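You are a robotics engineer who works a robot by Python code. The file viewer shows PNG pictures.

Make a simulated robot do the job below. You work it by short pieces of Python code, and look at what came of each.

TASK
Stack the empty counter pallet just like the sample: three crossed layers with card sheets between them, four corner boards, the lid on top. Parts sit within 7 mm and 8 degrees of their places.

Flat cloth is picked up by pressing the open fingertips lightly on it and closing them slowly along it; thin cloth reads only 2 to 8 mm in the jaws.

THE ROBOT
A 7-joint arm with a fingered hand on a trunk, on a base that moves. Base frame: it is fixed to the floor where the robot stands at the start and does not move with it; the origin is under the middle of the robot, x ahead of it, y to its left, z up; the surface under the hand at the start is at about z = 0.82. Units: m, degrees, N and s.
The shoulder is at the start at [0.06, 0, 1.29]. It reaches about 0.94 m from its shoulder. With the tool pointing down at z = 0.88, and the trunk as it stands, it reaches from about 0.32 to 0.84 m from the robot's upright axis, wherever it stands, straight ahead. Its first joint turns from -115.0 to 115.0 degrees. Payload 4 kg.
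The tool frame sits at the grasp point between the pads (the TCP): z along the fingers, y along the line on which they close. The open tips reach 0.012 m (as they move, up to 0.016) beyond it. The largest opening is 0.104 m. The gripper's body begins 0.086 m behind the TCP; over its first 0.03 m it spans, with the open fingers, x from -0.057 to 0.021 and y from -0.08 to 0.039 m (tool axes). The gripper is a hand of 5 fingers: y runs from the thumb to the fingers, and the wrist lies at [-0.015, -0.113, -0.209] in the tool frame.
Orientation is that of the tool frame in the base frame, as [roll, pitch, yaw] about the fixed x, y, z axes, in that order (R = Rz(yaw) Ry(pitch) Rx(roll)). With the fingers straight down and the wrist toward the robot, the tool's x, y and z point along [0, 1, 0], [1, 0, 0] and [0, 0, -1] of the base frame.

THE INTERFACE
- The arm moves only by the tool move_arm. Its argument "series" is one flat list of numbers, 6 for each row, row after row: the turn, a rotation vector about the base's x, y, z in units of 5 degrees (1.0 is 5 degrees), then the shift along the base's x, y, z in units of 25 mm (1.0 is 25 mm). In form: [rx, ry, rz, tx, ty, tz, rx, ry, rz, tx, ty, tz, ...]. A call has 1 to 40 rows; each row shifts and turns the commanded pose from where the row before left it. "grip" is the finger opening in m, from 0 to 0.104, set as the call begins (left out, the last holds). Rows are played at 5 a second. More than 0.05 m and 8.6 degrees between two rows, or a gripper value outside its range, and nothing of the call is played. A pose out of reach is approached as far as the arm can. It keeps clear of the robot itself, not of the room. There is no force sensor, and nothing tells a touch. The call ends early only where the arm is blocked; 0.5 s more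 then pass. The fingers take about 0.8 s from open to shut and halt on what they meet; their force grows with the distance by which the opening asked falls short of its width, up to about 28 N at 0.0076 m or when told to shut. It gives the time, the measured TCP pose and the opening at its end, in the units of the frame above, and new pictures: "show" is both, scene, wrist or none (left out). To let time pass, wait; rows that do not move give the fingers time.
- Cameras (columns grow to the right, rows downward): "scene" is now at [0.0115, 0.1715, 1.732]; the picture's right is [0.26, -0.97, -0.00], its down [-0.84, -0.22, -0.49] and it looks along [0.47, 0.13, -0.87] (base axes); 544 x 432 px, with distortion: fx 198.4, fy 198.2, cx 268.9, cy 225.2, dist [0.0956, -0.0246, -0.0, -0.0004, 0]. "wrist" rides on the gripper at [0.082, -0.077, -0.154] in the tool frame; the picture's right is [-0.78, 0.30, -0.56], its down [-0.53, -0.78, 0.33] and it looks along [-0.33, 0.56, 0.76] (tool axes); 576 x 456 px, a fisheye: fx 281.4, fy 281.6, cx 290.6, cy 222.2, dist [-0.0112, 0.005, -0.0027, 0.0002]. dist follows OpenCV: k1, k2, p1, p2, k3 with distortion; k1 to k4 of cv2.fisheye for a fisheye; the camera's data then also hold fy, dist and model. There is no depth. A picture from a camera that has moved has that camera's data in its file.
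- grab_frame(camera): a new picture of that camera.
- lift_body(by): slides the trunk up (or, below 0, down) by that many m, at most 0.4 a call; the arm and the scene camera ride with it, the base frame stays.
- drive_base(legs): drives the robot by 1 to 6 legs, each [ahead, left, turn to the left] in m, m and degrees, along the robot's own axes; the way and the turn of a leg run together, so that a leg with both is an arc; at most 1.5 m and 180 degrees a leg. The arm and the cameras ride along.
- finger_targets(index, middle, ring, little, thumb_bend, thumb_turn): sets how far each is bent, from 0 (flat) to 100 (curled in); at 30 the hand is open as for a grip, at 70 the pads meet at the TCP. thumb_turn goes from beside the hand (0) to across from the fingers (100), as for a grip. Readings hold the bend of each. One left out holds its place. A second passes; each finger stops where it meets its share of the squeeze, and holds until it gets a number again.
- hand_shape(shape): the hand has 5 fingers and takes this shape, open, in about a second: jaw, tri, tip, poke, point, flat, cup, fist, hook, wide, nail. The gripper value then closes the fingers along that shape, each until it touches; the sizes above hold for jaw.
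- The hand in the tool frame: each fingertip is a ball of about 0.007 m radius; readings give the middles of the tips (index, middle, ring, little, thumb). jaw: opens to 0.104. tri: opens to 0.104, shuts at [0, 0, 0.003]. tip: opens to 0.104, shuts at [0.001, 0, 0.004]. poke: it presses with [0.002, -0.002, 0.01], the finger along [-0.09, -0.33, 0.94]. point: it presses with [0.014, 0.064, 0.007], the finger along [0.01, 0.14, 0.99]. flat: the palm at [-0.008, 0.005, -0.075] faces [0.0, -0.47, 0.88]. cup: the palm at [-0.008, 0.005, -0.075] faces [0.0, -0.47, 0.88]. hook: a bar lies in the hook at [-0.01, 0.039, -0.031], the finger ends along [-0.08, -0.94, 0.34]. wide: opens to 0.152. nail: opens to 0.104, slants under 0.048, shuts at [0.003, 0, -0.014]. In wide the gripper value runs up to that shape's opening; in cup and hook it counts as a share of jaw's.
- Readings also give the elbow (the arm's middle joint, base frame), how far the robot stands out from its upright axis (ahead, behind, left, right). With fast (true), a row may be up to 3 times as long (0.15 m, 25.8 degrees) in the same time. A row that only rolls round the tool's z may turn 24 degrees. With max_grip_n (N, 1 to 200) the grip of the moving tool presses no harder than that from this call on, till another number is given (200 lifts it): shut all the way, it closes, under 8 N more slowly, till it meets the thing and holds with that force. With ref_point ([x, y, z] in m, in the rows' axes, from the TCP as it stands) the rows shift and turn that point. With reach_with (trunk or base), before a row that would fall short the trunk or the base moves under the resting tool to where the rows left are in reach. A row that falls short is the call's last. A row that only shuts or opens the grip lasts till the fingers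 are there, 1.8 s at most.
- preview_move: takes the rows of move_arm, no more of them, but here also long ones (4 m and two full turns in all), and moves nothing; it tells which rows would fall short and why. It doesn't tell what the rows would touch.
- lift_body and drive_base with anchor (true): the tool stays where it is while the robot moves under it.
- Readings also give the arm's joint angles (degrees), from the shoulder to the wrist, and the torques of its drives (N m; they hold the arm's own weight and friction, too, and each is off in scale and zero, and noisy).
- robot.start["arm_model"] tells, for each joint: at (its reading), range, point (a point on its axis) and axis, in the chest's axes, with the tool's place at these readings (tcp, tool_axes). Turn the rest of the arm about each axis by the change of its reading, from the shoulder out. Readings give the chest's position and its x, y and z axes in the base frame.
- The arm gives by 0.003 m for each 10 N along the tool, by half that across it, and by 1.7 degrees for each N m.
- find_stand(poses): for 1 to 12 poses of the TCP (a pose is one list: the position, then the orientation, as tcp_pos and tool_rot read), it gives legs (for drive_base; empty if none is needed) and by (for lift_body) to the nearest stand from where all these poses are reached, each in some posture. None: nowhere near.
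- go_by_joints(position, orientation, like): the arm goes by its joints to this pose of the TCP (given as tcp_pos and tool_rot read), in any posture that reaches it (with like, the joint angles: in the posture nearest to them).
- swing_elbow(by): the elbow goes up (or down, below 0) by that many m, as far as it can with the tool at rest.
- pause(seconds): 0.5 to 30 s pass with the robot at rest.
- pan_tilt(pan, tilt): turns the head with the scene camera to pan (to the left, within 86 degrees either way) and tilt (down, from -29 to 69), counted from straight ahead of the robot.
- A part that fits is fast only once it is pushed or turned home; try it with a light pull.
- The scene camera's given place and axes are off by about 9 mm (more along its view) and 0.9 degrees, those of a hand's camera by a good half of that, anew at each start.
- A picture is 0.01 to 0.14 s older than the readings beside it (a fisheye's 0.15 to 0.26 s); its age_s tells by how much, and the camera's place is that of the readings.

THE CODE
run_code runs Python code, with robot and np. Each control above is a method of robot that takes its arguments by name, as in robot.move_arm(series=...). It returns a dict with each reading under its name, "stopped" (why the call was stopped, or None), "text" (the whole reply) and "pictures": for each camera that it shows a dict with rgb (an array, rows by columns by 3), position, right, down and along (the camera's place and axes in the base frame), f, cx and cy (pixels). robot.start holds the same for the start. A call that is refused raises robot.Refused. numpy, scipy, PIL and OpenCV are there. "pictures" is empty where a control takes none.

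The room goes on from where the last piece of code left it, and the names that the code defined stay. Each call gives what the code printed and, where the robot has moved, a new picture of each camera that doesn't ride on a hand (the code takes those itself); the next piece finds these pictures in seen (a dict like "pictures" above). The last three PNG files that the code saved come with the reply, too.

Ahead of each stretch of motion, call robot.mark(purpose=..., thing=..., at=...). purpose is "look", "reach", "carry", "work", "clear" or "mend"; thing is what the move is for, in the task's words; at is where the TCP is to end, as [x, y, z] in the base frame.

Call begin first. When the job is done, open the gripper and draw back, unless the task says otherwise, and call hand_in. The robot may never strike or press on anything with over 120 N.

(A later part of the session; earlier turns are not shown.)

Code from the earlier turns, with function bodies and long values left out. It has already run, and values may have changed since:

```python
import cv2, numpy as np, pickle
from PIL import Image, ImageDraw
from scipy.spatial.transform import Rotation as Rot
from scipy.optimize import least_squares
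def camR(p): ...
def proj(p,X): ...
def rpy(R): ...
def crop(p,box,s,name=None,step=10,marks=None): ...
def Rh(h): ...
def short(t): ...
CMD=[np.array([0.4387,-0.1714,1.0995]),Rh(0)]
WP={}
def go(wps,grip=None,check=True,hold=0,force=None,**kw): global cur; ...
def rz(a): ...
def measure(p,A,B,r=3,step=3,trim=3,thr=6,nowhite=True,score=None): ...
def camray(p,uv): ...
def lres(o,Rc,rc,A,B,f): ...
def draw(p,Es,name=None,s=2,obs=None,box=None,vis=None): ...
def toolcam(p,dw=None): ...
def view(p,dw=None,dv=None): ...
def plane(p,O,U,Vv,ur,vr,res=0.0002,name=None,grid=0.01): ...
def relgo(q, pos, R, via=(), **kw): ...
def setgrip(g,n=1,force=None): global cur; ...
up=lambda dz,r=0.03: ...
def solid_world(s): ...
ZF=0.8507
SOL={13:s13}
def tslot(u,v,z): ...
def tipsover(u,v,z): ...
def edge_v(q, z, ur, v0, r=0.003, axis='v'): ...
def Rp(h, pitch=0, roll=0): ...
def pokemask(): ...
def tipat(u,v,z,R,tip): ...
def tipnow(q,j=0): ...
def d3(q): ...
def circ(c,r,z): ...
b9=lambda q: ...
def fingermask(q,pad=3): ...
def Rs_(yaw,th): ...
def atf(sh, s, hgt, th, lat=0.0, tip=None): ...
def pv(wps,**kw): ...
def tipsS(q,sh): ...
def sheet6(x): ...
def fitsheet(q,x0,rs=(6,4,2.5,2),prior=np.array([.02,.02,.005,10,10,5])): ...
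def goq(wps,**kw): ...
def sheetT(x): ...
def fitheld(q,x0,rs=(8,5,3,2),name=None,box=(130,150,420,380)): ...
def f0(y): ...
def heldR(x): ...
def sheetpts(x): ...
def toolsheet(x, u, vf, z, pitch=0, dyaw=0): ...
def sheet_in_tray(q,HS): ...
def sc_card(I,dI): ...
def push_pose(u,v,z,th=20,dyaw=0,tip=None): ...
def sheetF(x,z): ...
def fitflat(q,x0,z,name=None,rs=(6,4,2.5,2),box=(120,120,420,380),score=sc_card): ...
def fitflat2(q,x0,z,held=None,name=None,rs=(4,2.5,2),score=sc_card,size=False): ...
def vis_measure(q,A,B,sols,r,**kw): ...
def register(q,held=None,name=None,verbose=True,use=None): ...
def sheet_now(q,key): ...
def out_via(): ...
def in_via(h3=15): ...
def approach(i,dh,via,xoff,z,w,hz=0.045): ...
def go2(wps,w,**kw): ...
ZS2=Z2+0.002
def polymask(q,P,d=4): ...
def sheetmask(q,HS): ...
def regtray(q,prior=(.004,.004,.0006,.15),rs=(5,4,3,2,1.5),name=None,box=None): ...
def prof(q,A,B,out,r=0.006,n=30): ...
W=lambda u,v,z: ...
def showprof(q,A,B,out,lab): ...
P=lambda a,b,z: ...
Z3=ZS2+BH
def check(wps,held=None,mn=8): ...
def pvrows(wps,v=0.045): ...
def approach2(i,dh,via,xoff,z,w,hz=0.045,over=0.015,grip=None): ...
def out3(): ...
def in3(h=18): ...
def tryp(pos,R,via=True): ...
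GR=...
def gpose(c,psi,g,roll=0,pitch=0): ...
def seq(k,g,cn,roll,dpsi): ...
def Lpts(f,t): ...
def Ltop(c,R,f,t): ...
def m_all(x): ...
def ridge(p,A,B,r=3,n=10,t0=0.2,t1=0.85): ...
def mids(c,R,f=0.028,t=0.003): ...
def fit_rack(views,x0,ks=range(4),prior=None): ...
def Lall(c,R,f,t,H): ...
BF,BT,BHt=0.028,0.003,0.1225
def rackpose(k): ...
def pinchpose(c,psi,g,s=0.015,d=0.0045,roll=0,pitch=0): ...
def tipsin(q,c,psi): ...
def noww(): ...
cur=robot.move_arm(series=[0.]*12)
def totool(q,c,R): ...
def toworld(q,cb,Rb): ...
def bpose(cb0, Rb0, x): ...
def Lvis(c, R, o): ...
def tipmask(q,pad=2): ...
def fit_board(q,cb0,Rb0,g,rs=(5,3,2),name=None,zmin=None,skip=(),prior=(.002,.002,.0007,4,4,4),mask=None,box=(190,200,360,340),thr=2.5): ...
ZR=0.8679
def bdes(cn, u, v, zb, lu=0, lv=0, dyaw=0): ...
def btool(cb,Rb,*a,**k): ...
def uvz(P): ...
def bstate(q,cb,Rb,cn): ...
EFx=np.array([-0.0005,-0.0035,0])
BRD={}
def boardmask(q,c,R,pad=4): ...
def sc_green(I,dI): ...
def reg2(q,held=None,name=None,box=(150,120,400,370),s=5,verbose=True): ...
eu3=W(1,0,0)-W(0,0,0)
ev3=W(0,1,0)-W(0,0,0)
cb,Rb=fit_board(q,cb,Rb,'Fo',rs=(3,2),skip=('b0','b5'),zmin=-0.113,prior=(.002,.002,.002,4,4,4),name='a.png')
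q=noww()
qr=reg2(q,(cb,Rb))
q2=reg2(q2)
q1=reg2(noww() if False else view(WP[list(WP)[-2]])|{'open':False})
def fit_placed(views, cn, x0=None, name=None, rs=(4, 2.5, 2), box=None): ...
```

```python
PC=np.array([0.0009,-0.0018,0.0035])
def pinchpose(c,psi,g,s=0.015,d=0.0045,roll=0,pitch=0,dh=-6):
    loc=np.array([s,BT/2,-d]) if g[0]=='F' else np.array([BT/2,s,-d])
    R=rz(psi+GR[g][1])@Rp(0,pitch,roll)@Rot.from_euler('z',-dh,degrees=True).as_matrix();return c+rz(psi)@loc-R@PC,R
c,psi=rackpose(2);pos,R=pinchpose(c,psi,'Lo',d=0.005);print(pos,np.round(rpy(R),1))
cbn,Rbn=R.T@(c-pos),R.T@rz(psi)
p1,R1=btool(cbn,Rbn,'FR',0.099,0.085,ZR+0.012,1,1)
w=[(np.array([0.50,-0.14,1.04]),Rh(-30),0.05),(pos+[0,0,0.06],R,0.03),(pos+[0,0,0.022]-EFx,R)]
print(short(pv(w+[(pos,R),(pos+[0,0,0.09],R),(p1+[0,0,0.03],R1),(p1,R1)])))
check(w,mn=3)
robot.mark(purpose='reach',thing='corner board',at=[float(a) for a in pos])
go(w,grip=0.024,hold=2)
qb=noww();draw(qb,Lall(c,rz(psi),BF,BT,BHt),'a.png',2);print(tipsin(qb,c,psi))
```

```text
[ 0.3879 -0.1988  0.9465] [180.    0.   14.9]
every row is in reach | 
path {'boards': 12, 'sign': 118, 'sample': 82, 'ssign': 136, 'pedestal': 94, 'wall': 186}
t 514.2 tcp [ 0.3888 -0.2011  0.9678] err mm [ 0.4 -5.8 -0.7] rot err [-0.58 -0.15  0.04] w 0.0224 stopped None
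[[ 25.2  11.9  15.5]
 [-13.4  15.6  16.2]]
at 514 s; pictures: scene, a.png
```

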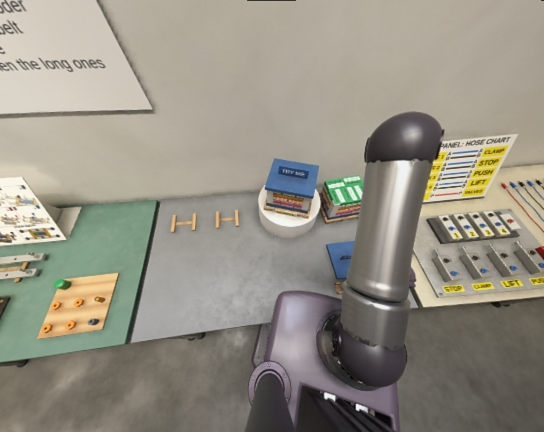

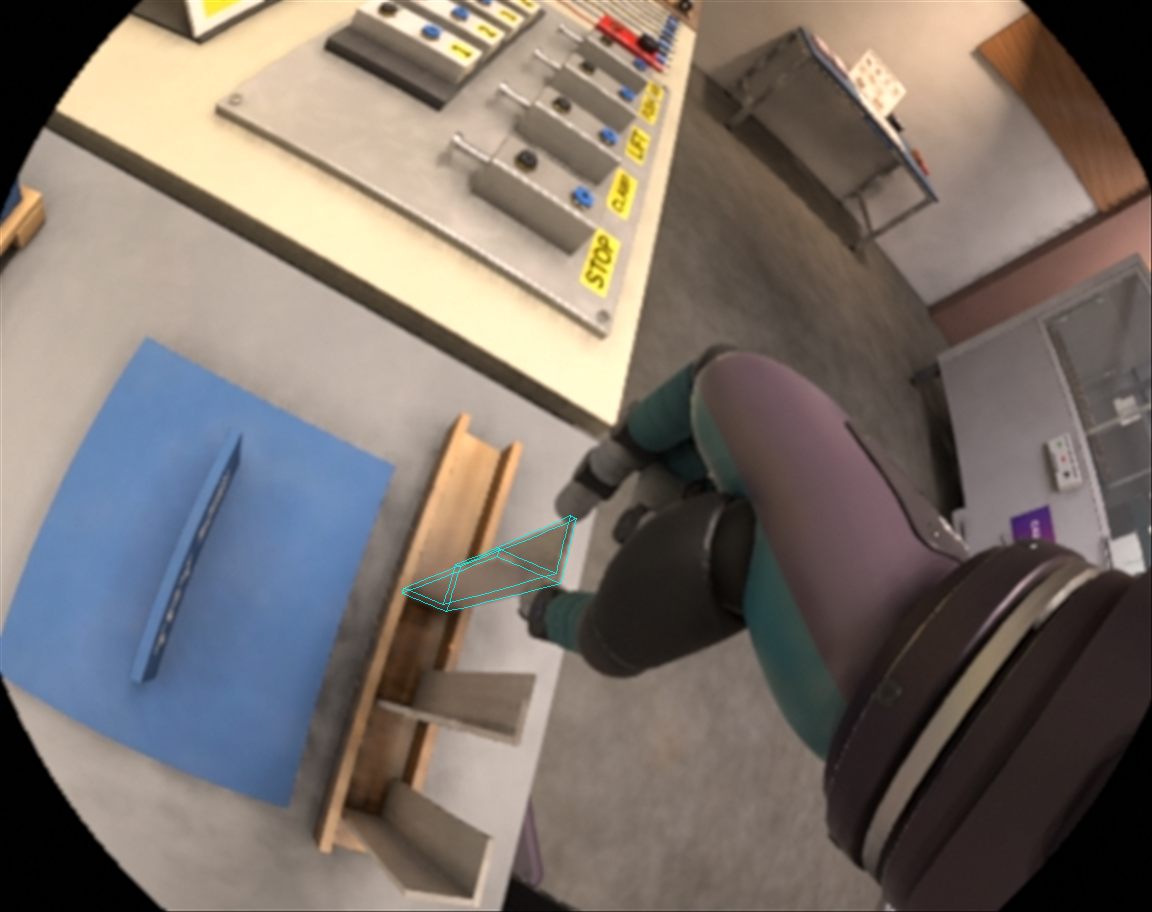

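```python
def fit_free(q,c0,R0,name=None,rs=(4,2.5,2),box=None,others=(),thr=2.5):
    # upright board at known height: x, y, yaw from its top ridges and long edges
    p=dict(q);p['mask']=tipmask(q);x=np.zeros(3);B0=[(c0,R0)]+list(others)
    mod=lambda x:[(c+np.r_[x[:2],0],rz(x[2])@R) for c,R in B0]
    for r in rs:
        obs=[]
        for j,(c,R) in enumerate(mod(x)):
            for k,(A,B) in enumerate(mids(np.zeros(3),np.eye(3))):
                o=ridge(p,c+R@A,c+R@B,r=min(r,3),t0=0.15,t1=0.9)
                if len(o)>2: obs.append((p,'t%d'%k,camray(p,o[:,:2]),o[:,:2],A,B,j))
            for A,B,n in Lvis(c,R,p['position']):
                if n[0]=='b': continue
                uv=measure(p,c+R@A,c+R@np.r_[B[:2],max(B[2],-0.10)],r=r,step=2.5,trim=2,thr=thr,nowhite=False)
                if len(uv)>3: obs.append((p,n,camray(p,uv),uv,A,np.r_[B[:2],max(B[2],-0.10)],j))
        def res(y):
            M=mod(y);return [lres(p['position'],camR(p),rc,M[j][0]+M[j][1]@A,M[j][0]+M[j][1]@B,p['f']) for _,n,rc,uv,A,B,j in obs]
        def f(y):
            c2=max(0.4,r/3)**2
            return np.concatenate([np.sign(e)*np.sqrt(c2*np.log1p(e*e/c2))/0.25/np.sqrt(max(1,len(e)/3)) for e in res(y)]+[y/[.003,.003,0.5]])
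        x=least_squares(f,x,x_scale=[.001,.001,1]).x
    print('shift',np.round(x*[1e3,1e3,1],2),' '.join('%d%s:%d/%.1f'%(o[6],o[1],len(e),np.median(e)) for o,e in zip(obs,res(x))))
    if name: draw(p,sum([Ltop(c,R,BF,BT)+[(c+R@A,c+R@B) for A,B,n in Lvis(c,R,p['position'])] for c,R in mod(x)],[]),name,6,obs,box or (160,220,360,456))
    return mod(x)[0]
oth=[(rackpose(k)[0],rz(rackpose(k)[1])) for k in (0,1)]
c2,R2=fit_free(qb,c,rz(psi),'a.png',others=oth)
```

```text
shift [-0.18  0.53 -0.71] 0v0:10/0.4 0v2:17/-0.1 0v4:12/-0.5 1v1:17/-0.4 1v5:14/0.2 2v0:16/0.2 2v2:16/-0.1 2v4:12/0.1
at 514 s; pictures: a.png
```

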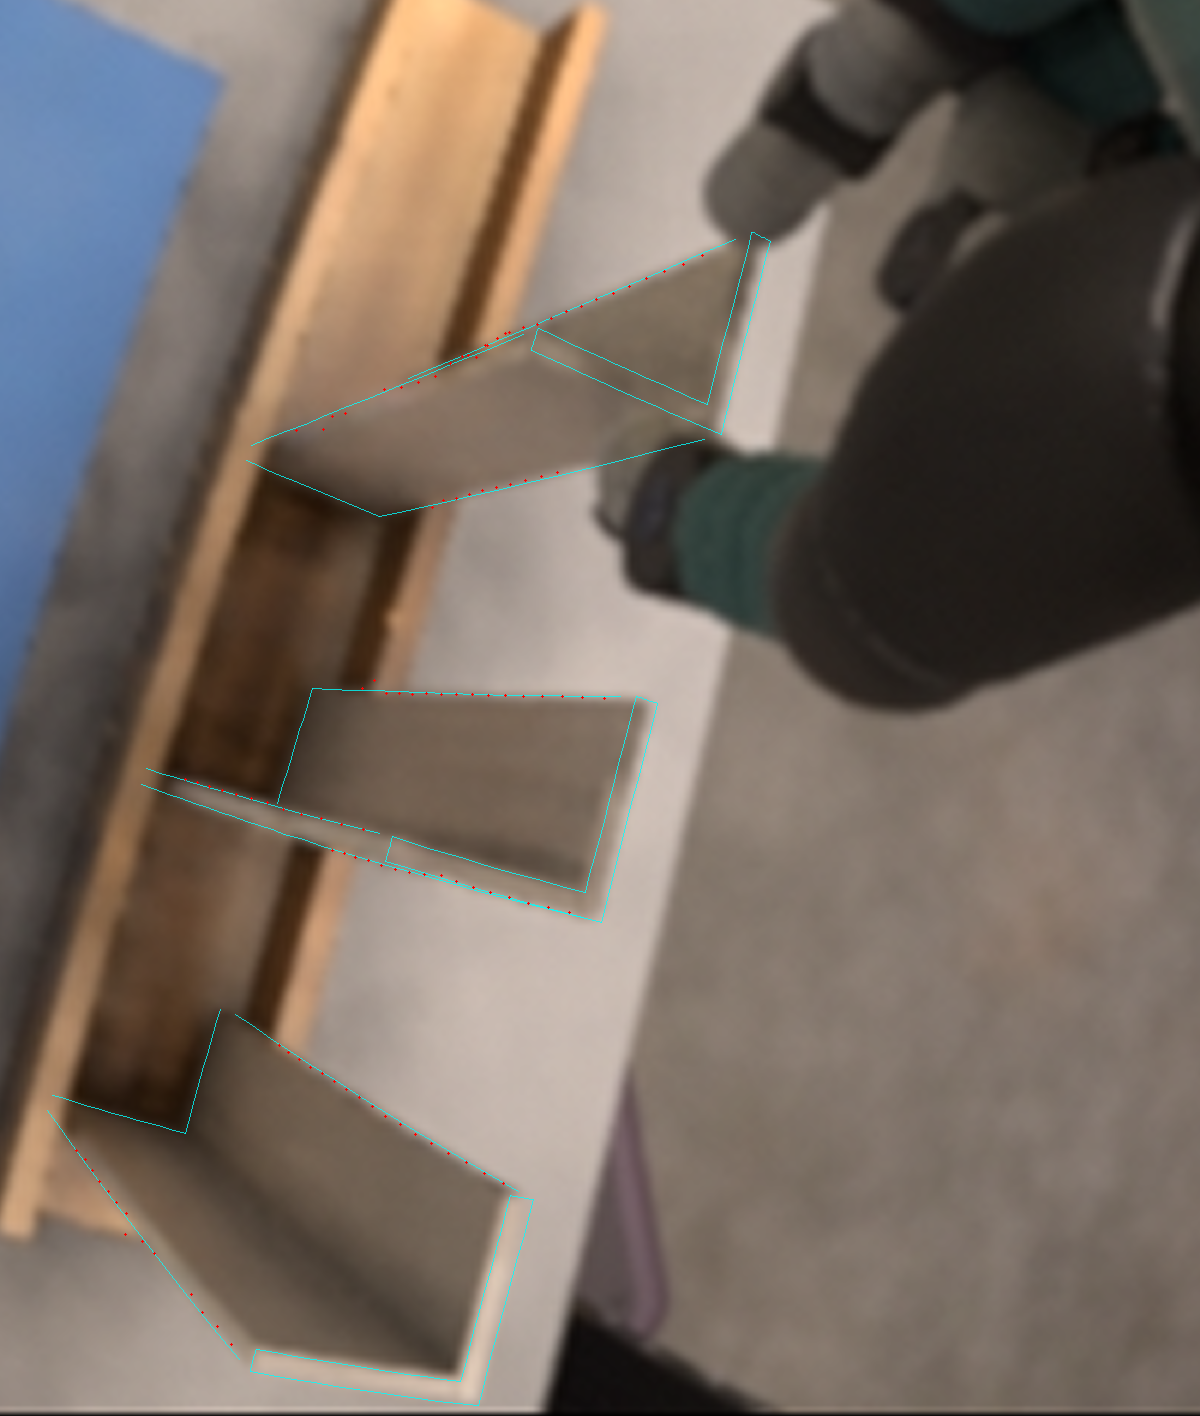

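```python
c=c2;pos,R=pinchpose(c,psi,'Lo',s=0.0165,d=0.005)
relgo(qb,pos,R,via=[(pos+[0,0,0.014],R,0.004)],v=0.01,v0=0.006,v1=0.004,hold=2)
q=noww();print(tipsin(q,c,psi));c2,R2=fit_free(q,c,rz(psi),'a.png',others=oth);print(tipsin(q,c2,psi))
```

```text
t 515.2 tcp [ 0.3891 -0.1957  0.9465] err mm [ 0.2 -4.2 -1. ] rot err [-0.7  -0.06  0.17] w 0.0224 stopped None
[[ 20.8  14.   -6.1]
 [-17.8  17.6  -5. ]]
shift [ 0.36  0.88 -0.51] 0v0:11/0.9 0v2:14/0.3 0v4:17/0.0 1v1:20/-0.4 1v5:19/0.4 2t0:10/2.1 2v0:19/0.0 2v2:18/-0.4 2v4:15/-0.1
[[ 21.5  13.3  -6.1]
 [-17.1  16.9  -5. ]]
at 515 s; pictures: scene, a.png
```

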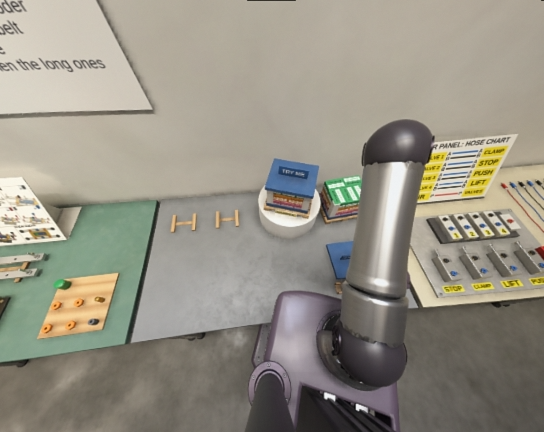

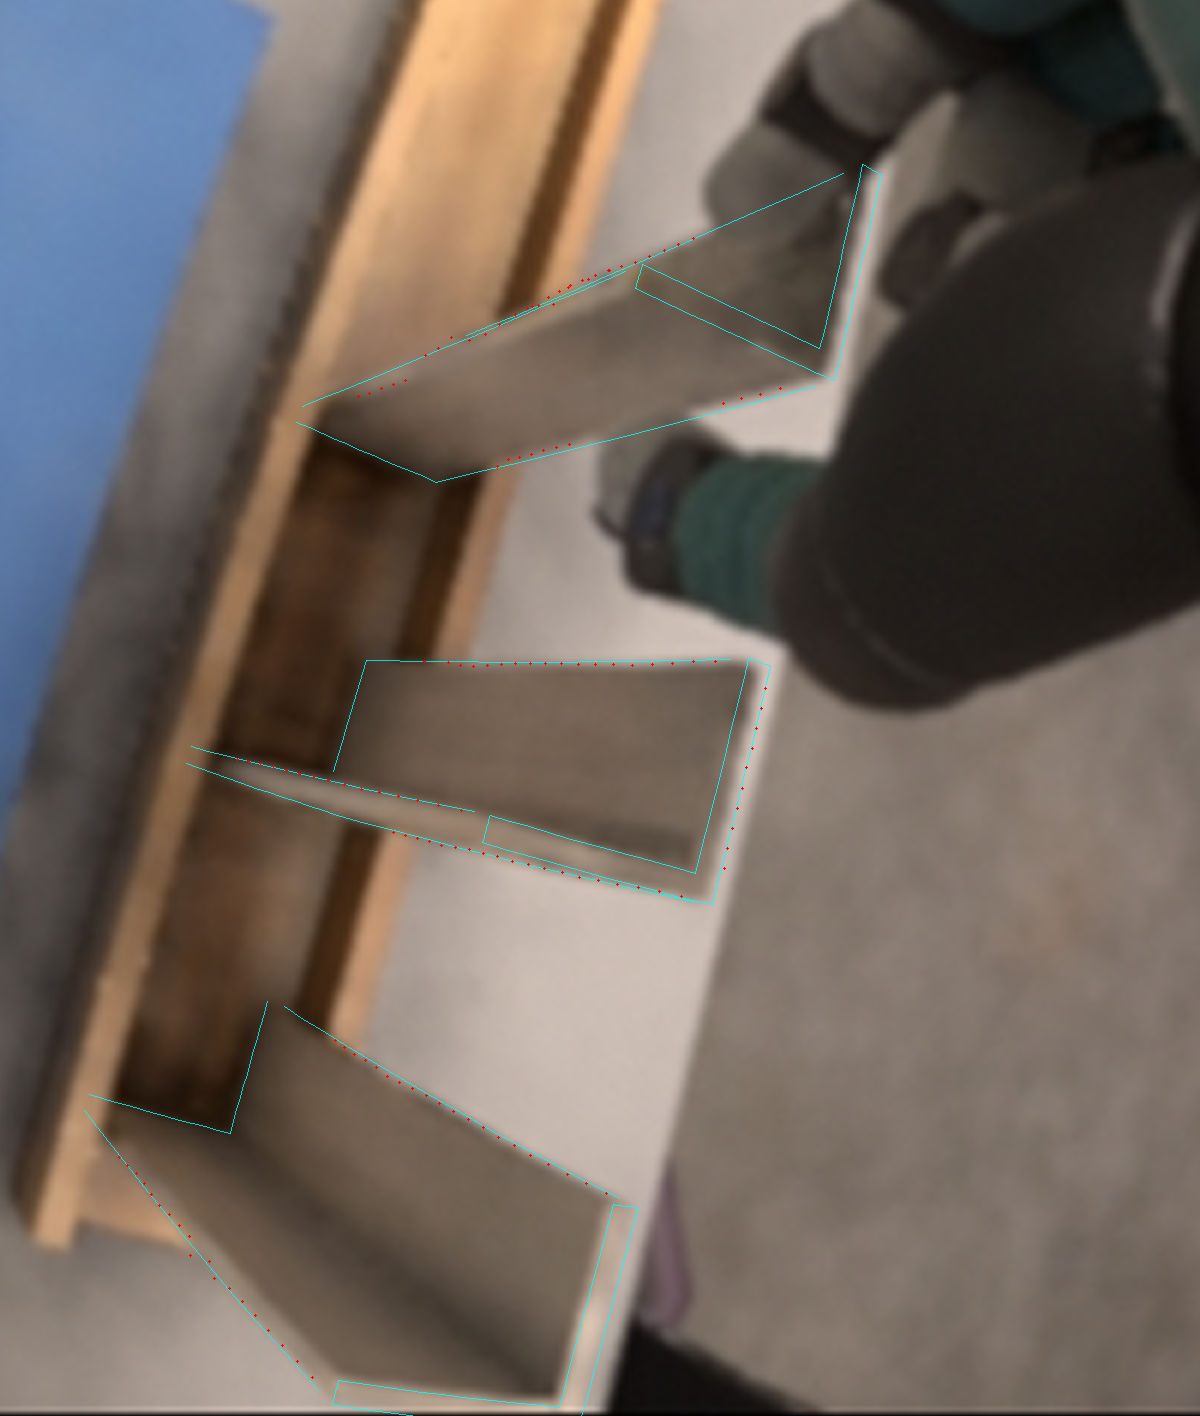

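```python
c=c2
setgrip(0.0,n=1,force=6);qg=noww();print(tipsin(qg,c,psi))
robot.mark(purpose='carry',thing='corner board',at=[float(a) for a in W(-0.076,-0.075,0.985)])
go([up(0.05,0.02),(CMD[0]+[0.02,0,0.085],CMD[1])],v=0.02,v0=0.005,v1=0.008,hold=3)
q=noww();print(q['tips'][[0,4]])
cb,Rb=totool(qg,c,rz(psi));cb,Rb=bpose(cb,Rb,np.array([0,-0.001,0,0,3,0]))
cb,Rb=fit_board(q,cb,Rb,'Lo',name='a.png',rs=(6,4,2.5,2));print(np.round(Rot.from_matrix(rz(psi).T@q['tR']@Rb).as_rotvec(degrees=True),2))
```

```text
t 516.7 tcp [ 0.3892 -0.1957  0.9464] err mm [ 0.3 -4.2 -1.1] rot err [-0.7  -0.06  0.17] w 0.002 stopped None
[70.0, 95.0, 97.0, 98.0, 68.0, 100.0] [[0.0022, 0.004, 0.0046], [-0.0093, -0.0026, -0.0508], [-0.0248, -0.007, -0.0582], [-0.035, -0.0068, -0.0643], [0.0, -0.0098, 0.0017]]
[[ 6.6 16.9 -6.6]
 [-7.4 16.1 -3.7]]
t 518.7 tcp [ 0.4082 -0.1955  1.0326] err mm [-0.7 -4.   0.1] rot err [-0.7  -0.06  0.17] w 0.0003 stopped None
[[ 0.0024  0.0046  0.0043]
 [ 0.0008 -0.0096  0.0027]]
fit [1.11 1.35 0.23 0.37 2.63 4.52] pinch at [ 1.4 15.8 -5.4] v0:17/0.2 v2:17/-0.1 v4:24/-0.2 b5:8/0.1
[0.5  5.61 4.5 ]
at 519 s; pictures: scene, a.png
```

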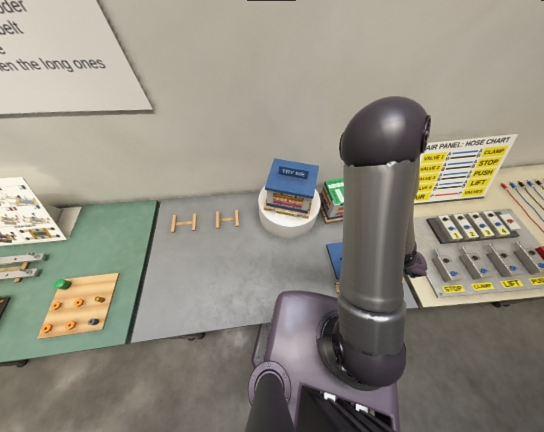

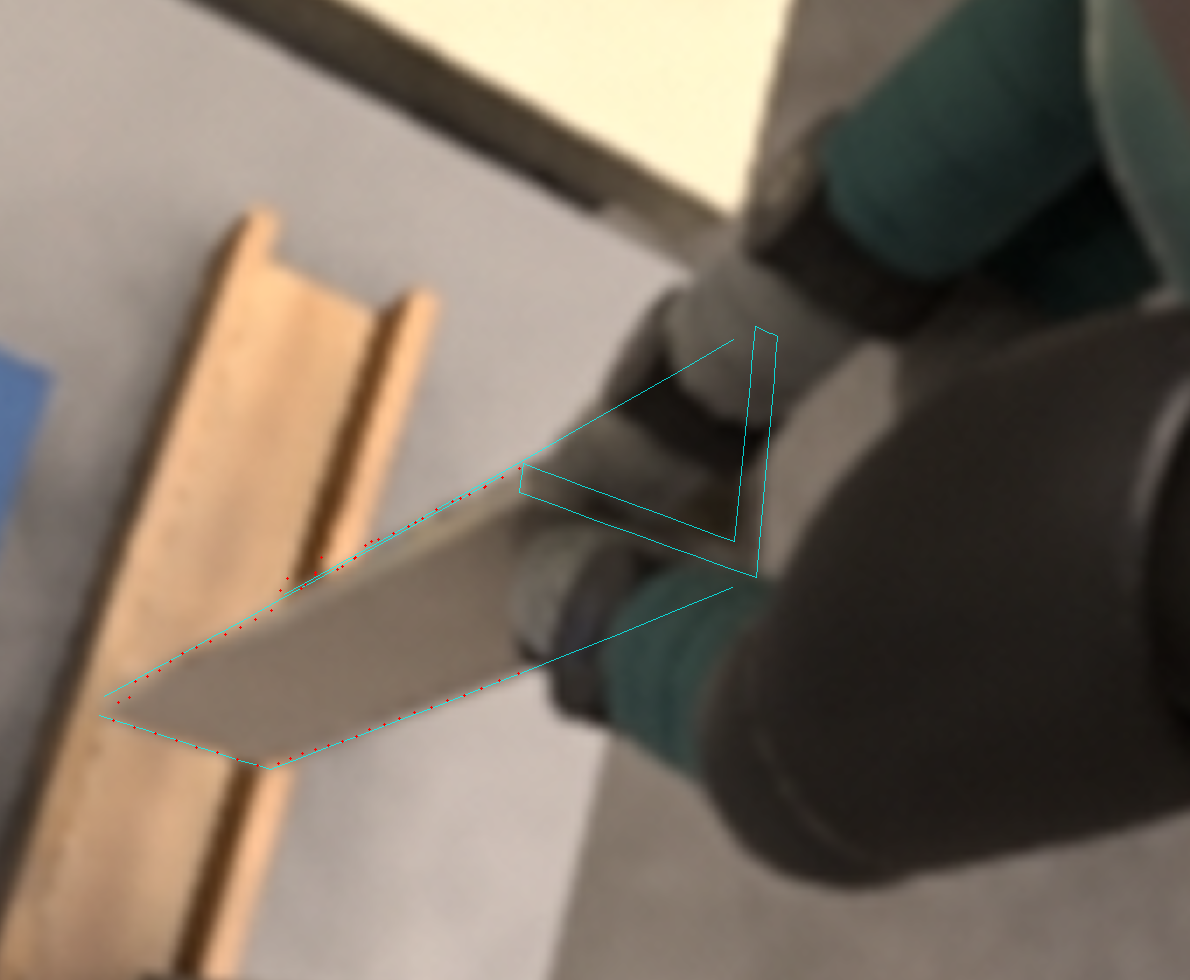

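```python
p1,R1=btool(cb,Rb,'FR',0.0913+0.009,0.0767+0.009,ZR+0.012,1,1);print(p1,np.round(rpy(R1),1))
w=[(np.array([0.58,-0.17,1.04]),Rot.from_matrix(CMD[1]).as_matrix()@Rot.from_rotvec(0.6*Rot.from_matrix(CMD[1].T@R1).as_rotvec()).as_matrix(),0.05),(p1-EFx+[-0.012,-0.012,0.02],R1,0.02),(p1-EFx,R1)]
check(w)
go(w,v=0.035,v0=0.01,v1=0.006,acc=0.008,hold=3)
q=noww();cb,Rb=fit_board(q,cb,Rb,'Lo',name='a.png',rs=(4,2.5,2));qr=reg2(q,(cb,Rb),'b.png',box=(60,120,400,400),s=4);bstate(qr,cb,Rb,'FR');
```

```text
[ 0.7395 -0.1472  1.001 ] [173.5  -1.4 105.9]
path {'boards': 75, 'sign': 137, 'sample': 182, 'ssign': 233, 'pedestal': 213, 'wall': 160}
t 523.9 tcp [ 0.7374 -0.1468  1.0006] err mm [-2.6 -3.1 -0.4] rot err [ 0.08 -0.33 -0.01] w 0.0 stopped None
fit [ 1.85 -1.22  0.03 -0.24 -0.26 -0.14] pinch at [ 2.3 14.4 -5.7] t1:2/-0.0 v0:16/-0.2 v2:18/0.5 v4:23/0.1 b5:8/-0.1
reg [-3.11  0.25  1.96  0.  ] otF:36/-0.1 obF:40/-0.1 itF:16/-0.1 b8:5/0.2 b8:24/-0.0 b8:5/-1.5 b8:24/-0.7 b11:5/0.0 b11:23/-0.3 b11:7/-1.4 b11:24/-0.3 b2:5/-0.4 b2:23/0.2 b2:23/0.3 b12:3/0.3 b12:24/0.8 b12:3/0.7 b12:23/-0.2 b6:21/0.2 b6:23/-0.9 g8:19/0.5 g11:7/-0.6 g2:25/-0.0 g12:24/-0.9 g12:12/-0.1 g6:10/0.3 g6:24/-1.0
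foot [101.8  86.7 881. ] ends [101.8  58.7 881.8] [ 73.8  86.6 881.3] top [ 103.2   90.1 1003.4] dyaw -0.1 tips z [998.6 997.4]
at 524 s; pictures: scene, a.png, b.png
```

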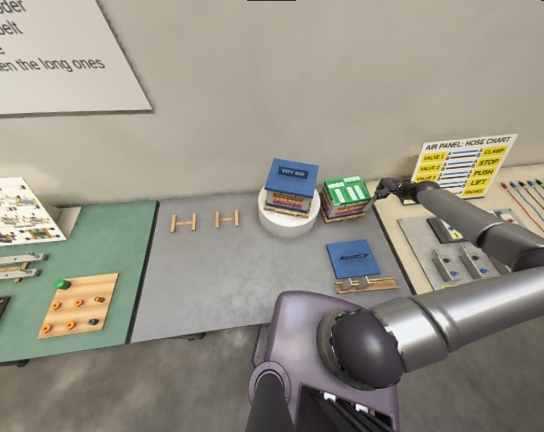

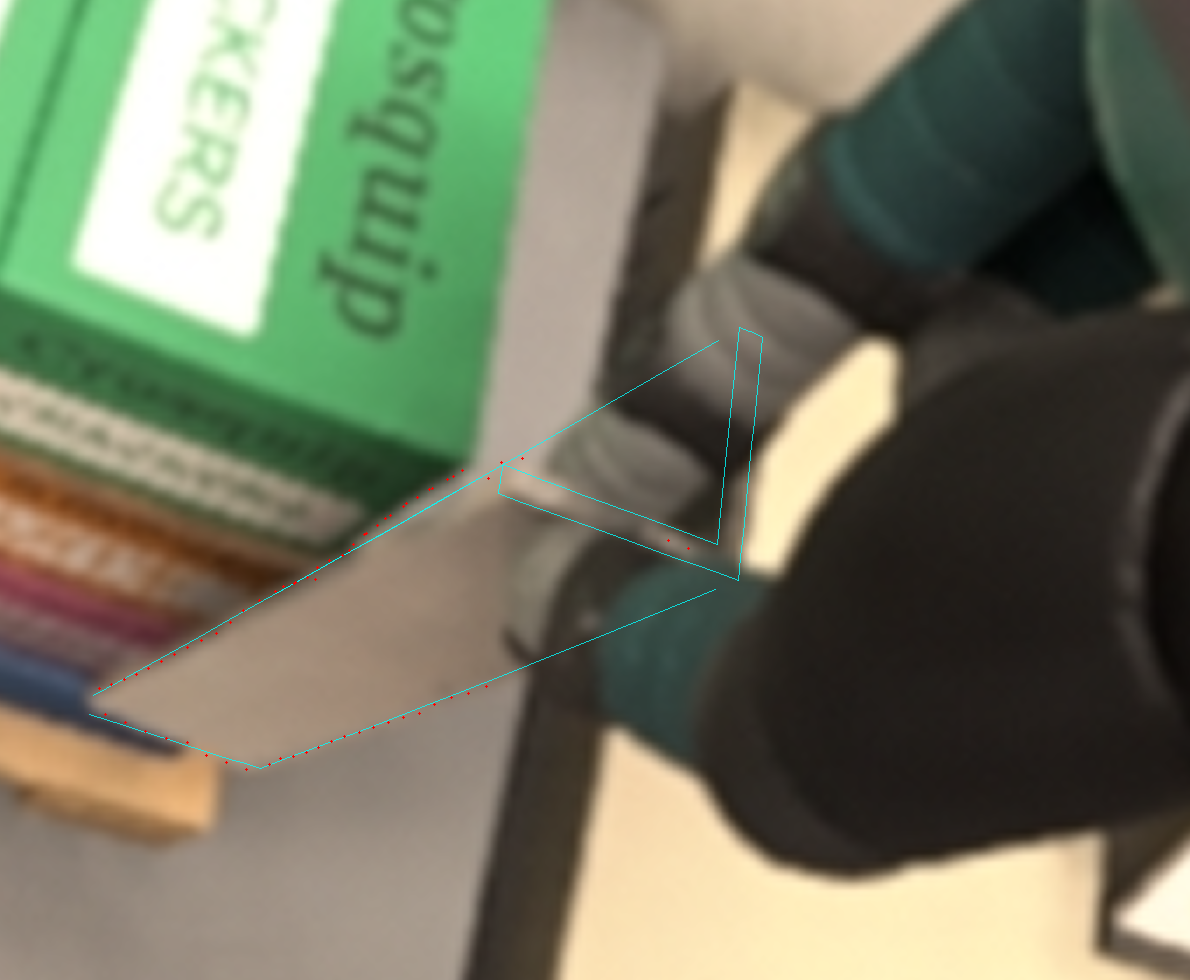

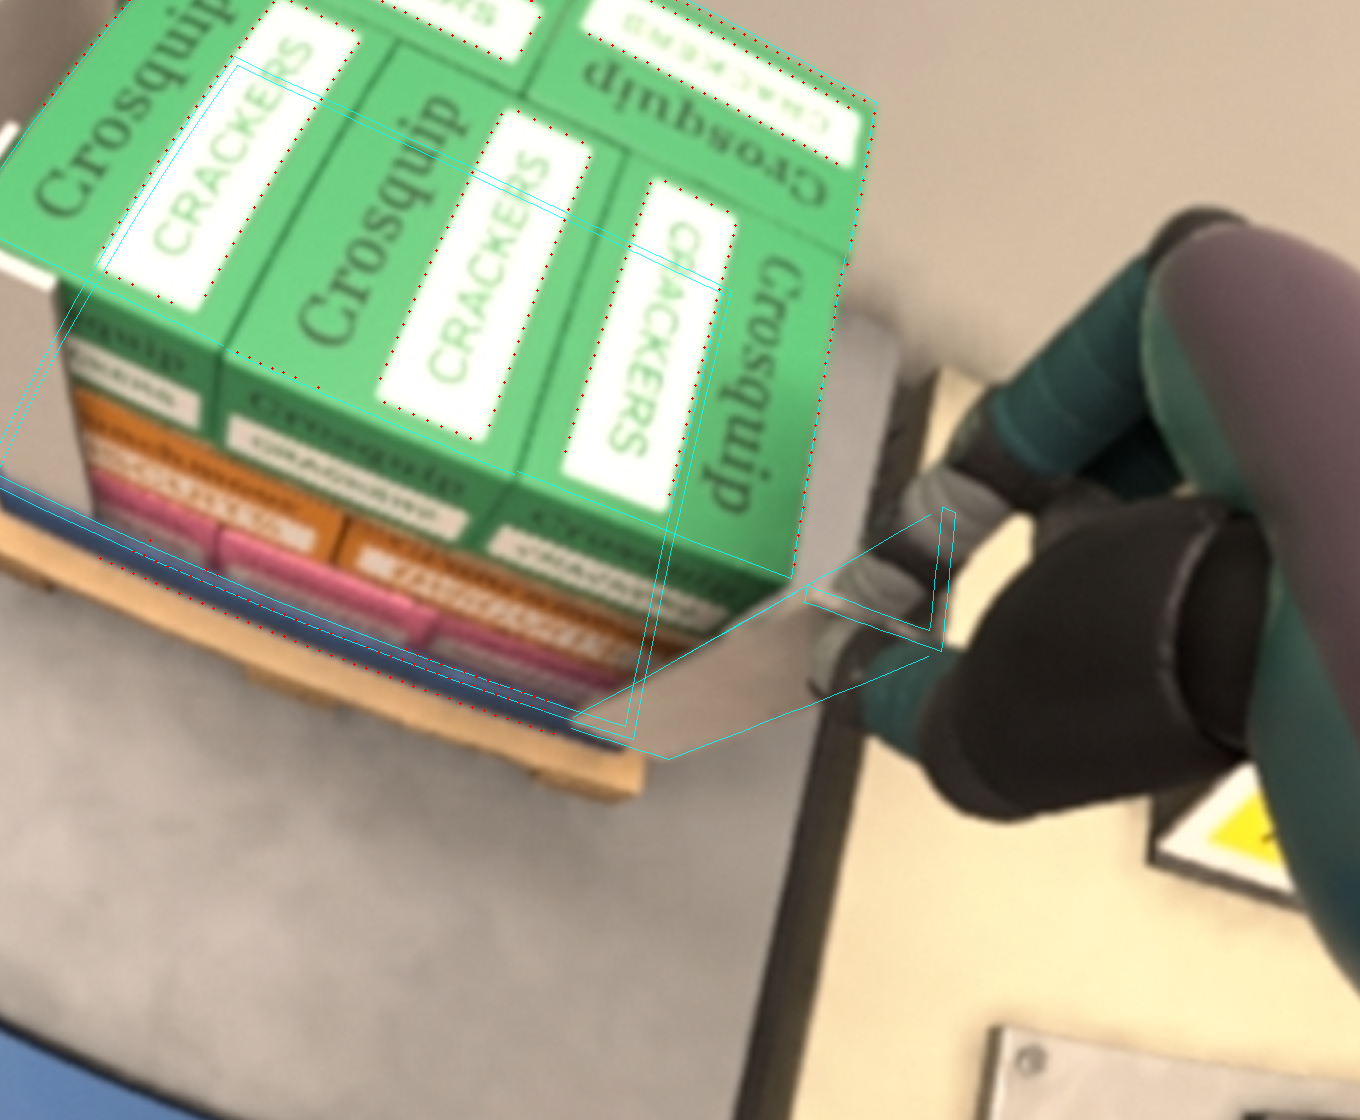

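```python
p1,R1=btool(cb,Rb,'FR',0.0900,0.0750,ZR+0.0055,2.2,2.5)
relgo(qr,p1,R1,v=0.005,v0=0.004,v1=0.003,hold=3)
q=noww();cb,Rb=fit_board(q,cb,Rb,'Lo',rs=(3,2),name='b.png',prior=(.0007,.0007,.0005,4,4,3));qr=reg2(q,(cb,Rb),'a.png',box=(170,210,330,350),s=8);bstate(qr,cb,Rb,'FR');
```

```text
t 525.4 tcp [ 0.7445 -0.1363  0.9928] err mm [-0.5 -4.6 -0.8] rot err [ 0.04 -0.35 -0.05] w 0.0 stopped None
fit [-1.49  0.29 -0.28 -1.41 -0.68 -2.29] pinch at [ 1.7 15.7 -5.1] t1:2/0.1 v0:3/0.1 v4:22/-0.5 b5:4/0.0
reg [-1.26  0.12  2.17  0.01] otF:46/-0.2 obF:45/-0.2 itF:14/-0.2 b8:5/0.1 b8:25/0.0 b8:7/-1.3 b8:26/-0.5 b11:6/0.0 b11:25/-0.1 b11:8/-1.1 b11:25/-0.2 b2:5/-0.4 b2:24/0.0 b2:7/1.3 b2:24/0.2 b12:3/0.3 b12:25/0.6 b12:3/0.7 b12:24/-0.2 b6:22/0.1 b6:24/-0.5 g8:20/0.5 g11:10/-0.8 g2:18/-0.0 g12:25/-0.8 g12:12/-0.2 g6:11/0.3 g6:25/-0.8
foot [ 93.7  73.4 873.4] ends [ 94.9  45.5 874.9] [ 65.8  72.3 873.8] top [ 95.3  80.1 995.7] dyaw -2.5 tips z [991.  990.9]
at 525 s; pictures: scene, b.png, a.png
```

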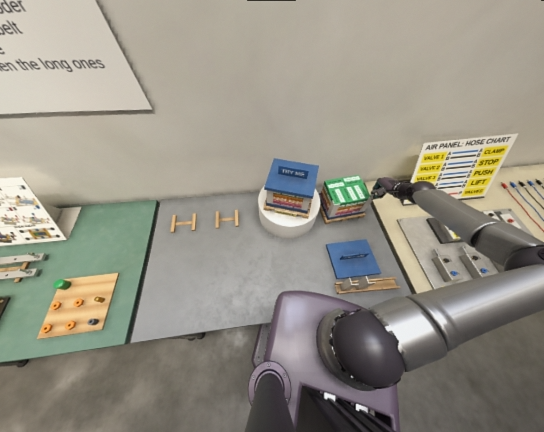

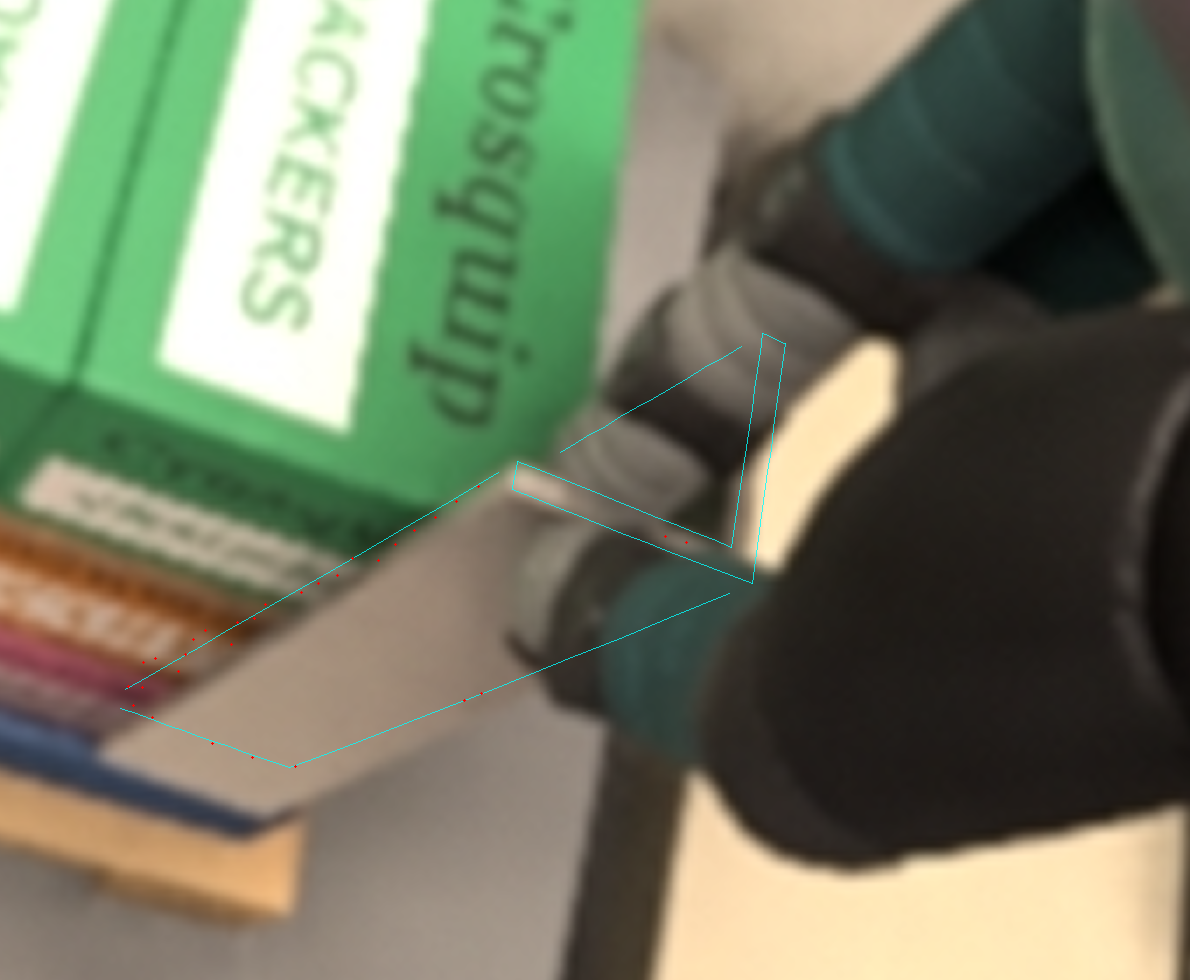

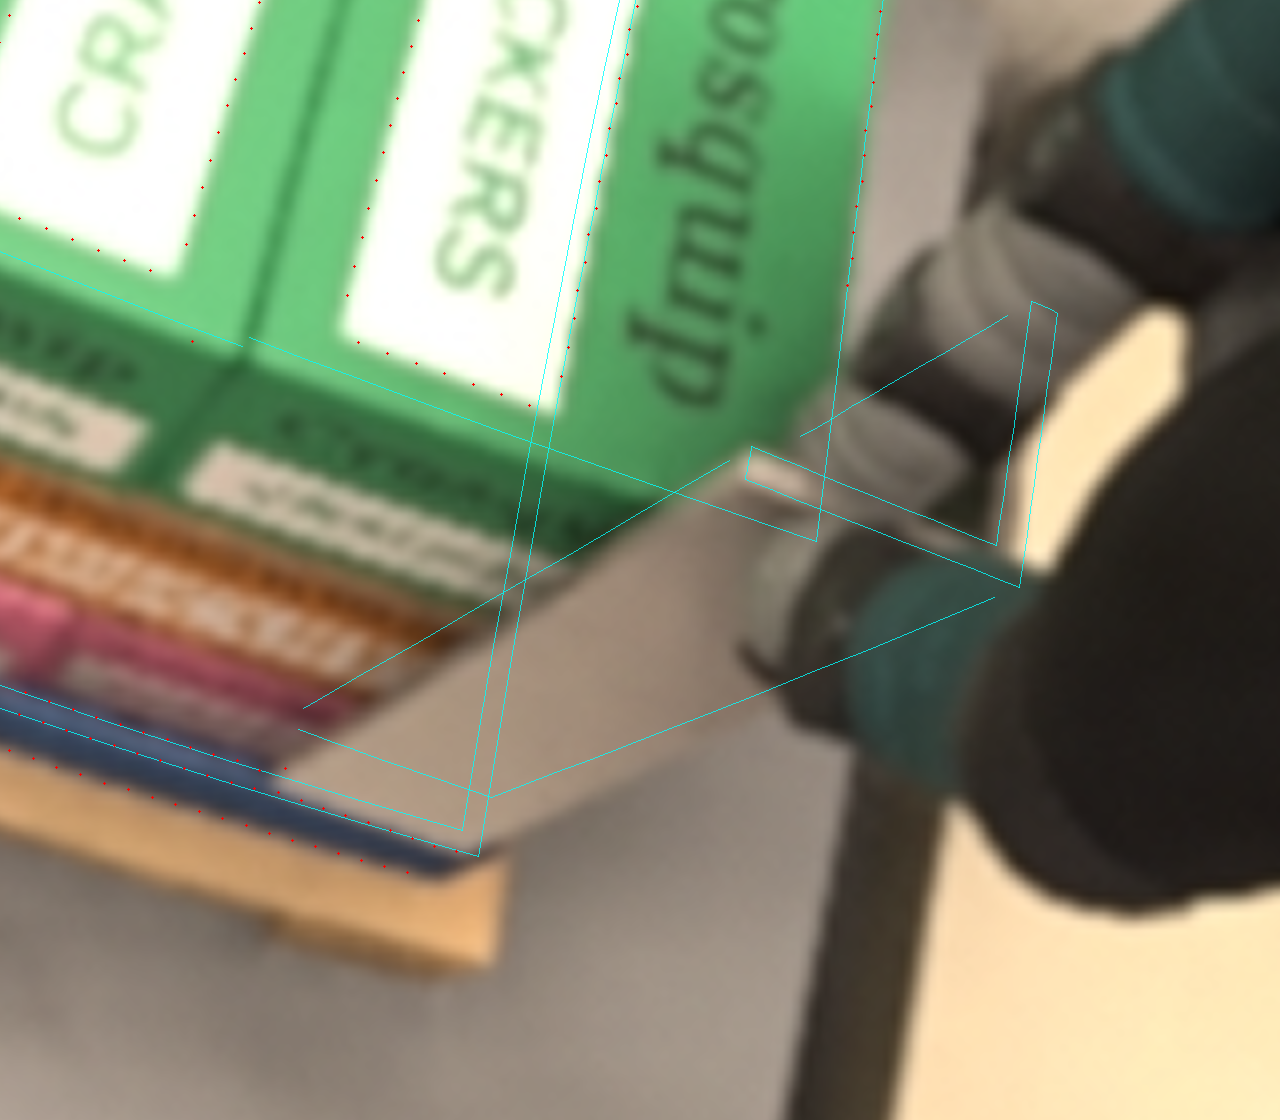

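```python
def regrab(cb,Rb,q,foot_px):
    # turn the board about the pinch so that its foot corner lands on a given pixel
    t=toolcam(q);mid=q['tips'][[0,4]].mean(0)
    def f(a):
        Rr=Rot.from_rotvec(Rb@np.r_[a,0],degrees=True).as_matrix();c=mid+Rr@(cb-mid);R=Rr@Rb
        return proj(t,c-R[:,2]*BHt)-foot_px
    a=least_squares(f,[0,0]).x;Rr=Rot.from_rotvec(Rb@np.r_[a,0],degrees=True).as_matrix();return mid+Rr@(cb-mid),Rr@Rb
cb1,Rb1=regrab(cb,Rb,q,np.array([190+275/7,200+815/7]))
cb1,Rb1=fit_board(q,cb1,Rb1,'Lo',rs=(3,2,1.5),name='b.png',prior=(.0007,.0007,.0005,4,4,4));bstate(qr,cb1,Rb1,'FR');print(q['tips'][[0,4]])
```

```text
fit [0.1  0.4  0.1  0.01 0.33 2.66] pinch at [ 2.  15.5 -5. ] v0:18/0.1 v4:25/-0.4 b5:8/0.0
foot [ 92.6  81.7 873.2] ends [ 92.5  53.7 872.7] [ 64.6  81.8 873.8] top [ 95.3  79.3 995.7] dyaw 0.3 tips z [991.  990.9]
[[ 0.0024  0.0046  0.0043]
 [ 0.0012 -0.0092  0.0026]]
at 525 s; pictures: b.png
```

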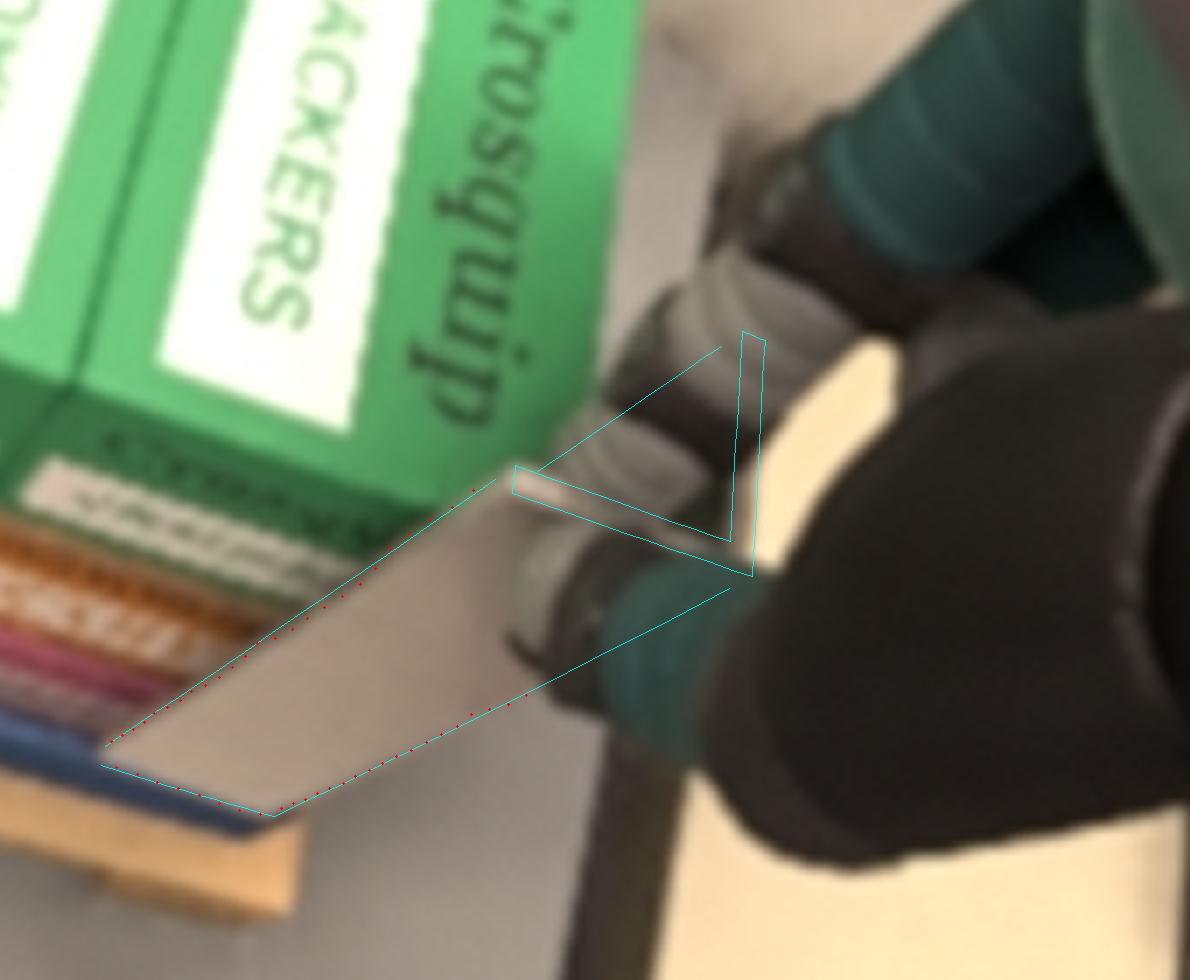

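```python
pprev=view(WP[list(WP)[-2]]);pprev['open']=False;pprev.pop('mask',None);pprev=reg2(pprev,(cb,Rb),verbose=False)
ims=[plane(p,W(0,0,ZS2),-eu3,ev3,(-0.07,0.11),(-0.095,-0.055),res=0.00013,grid=0.005) for p in (pprev,qr)]
ims+=[plane(p,W(0,0,Z3),-eu3,ev3,(-0.07,0.11),(-0.095,-0.055),res=0.00013,grid=0.005) for p in (pprev,)]
Image.fromarray(np.vstack(ims)).save('a.png')
crop(pprev,(110,235,250,320),10,'b.png');
```

```text
at 525 s; pictures: a.png, b.png
```

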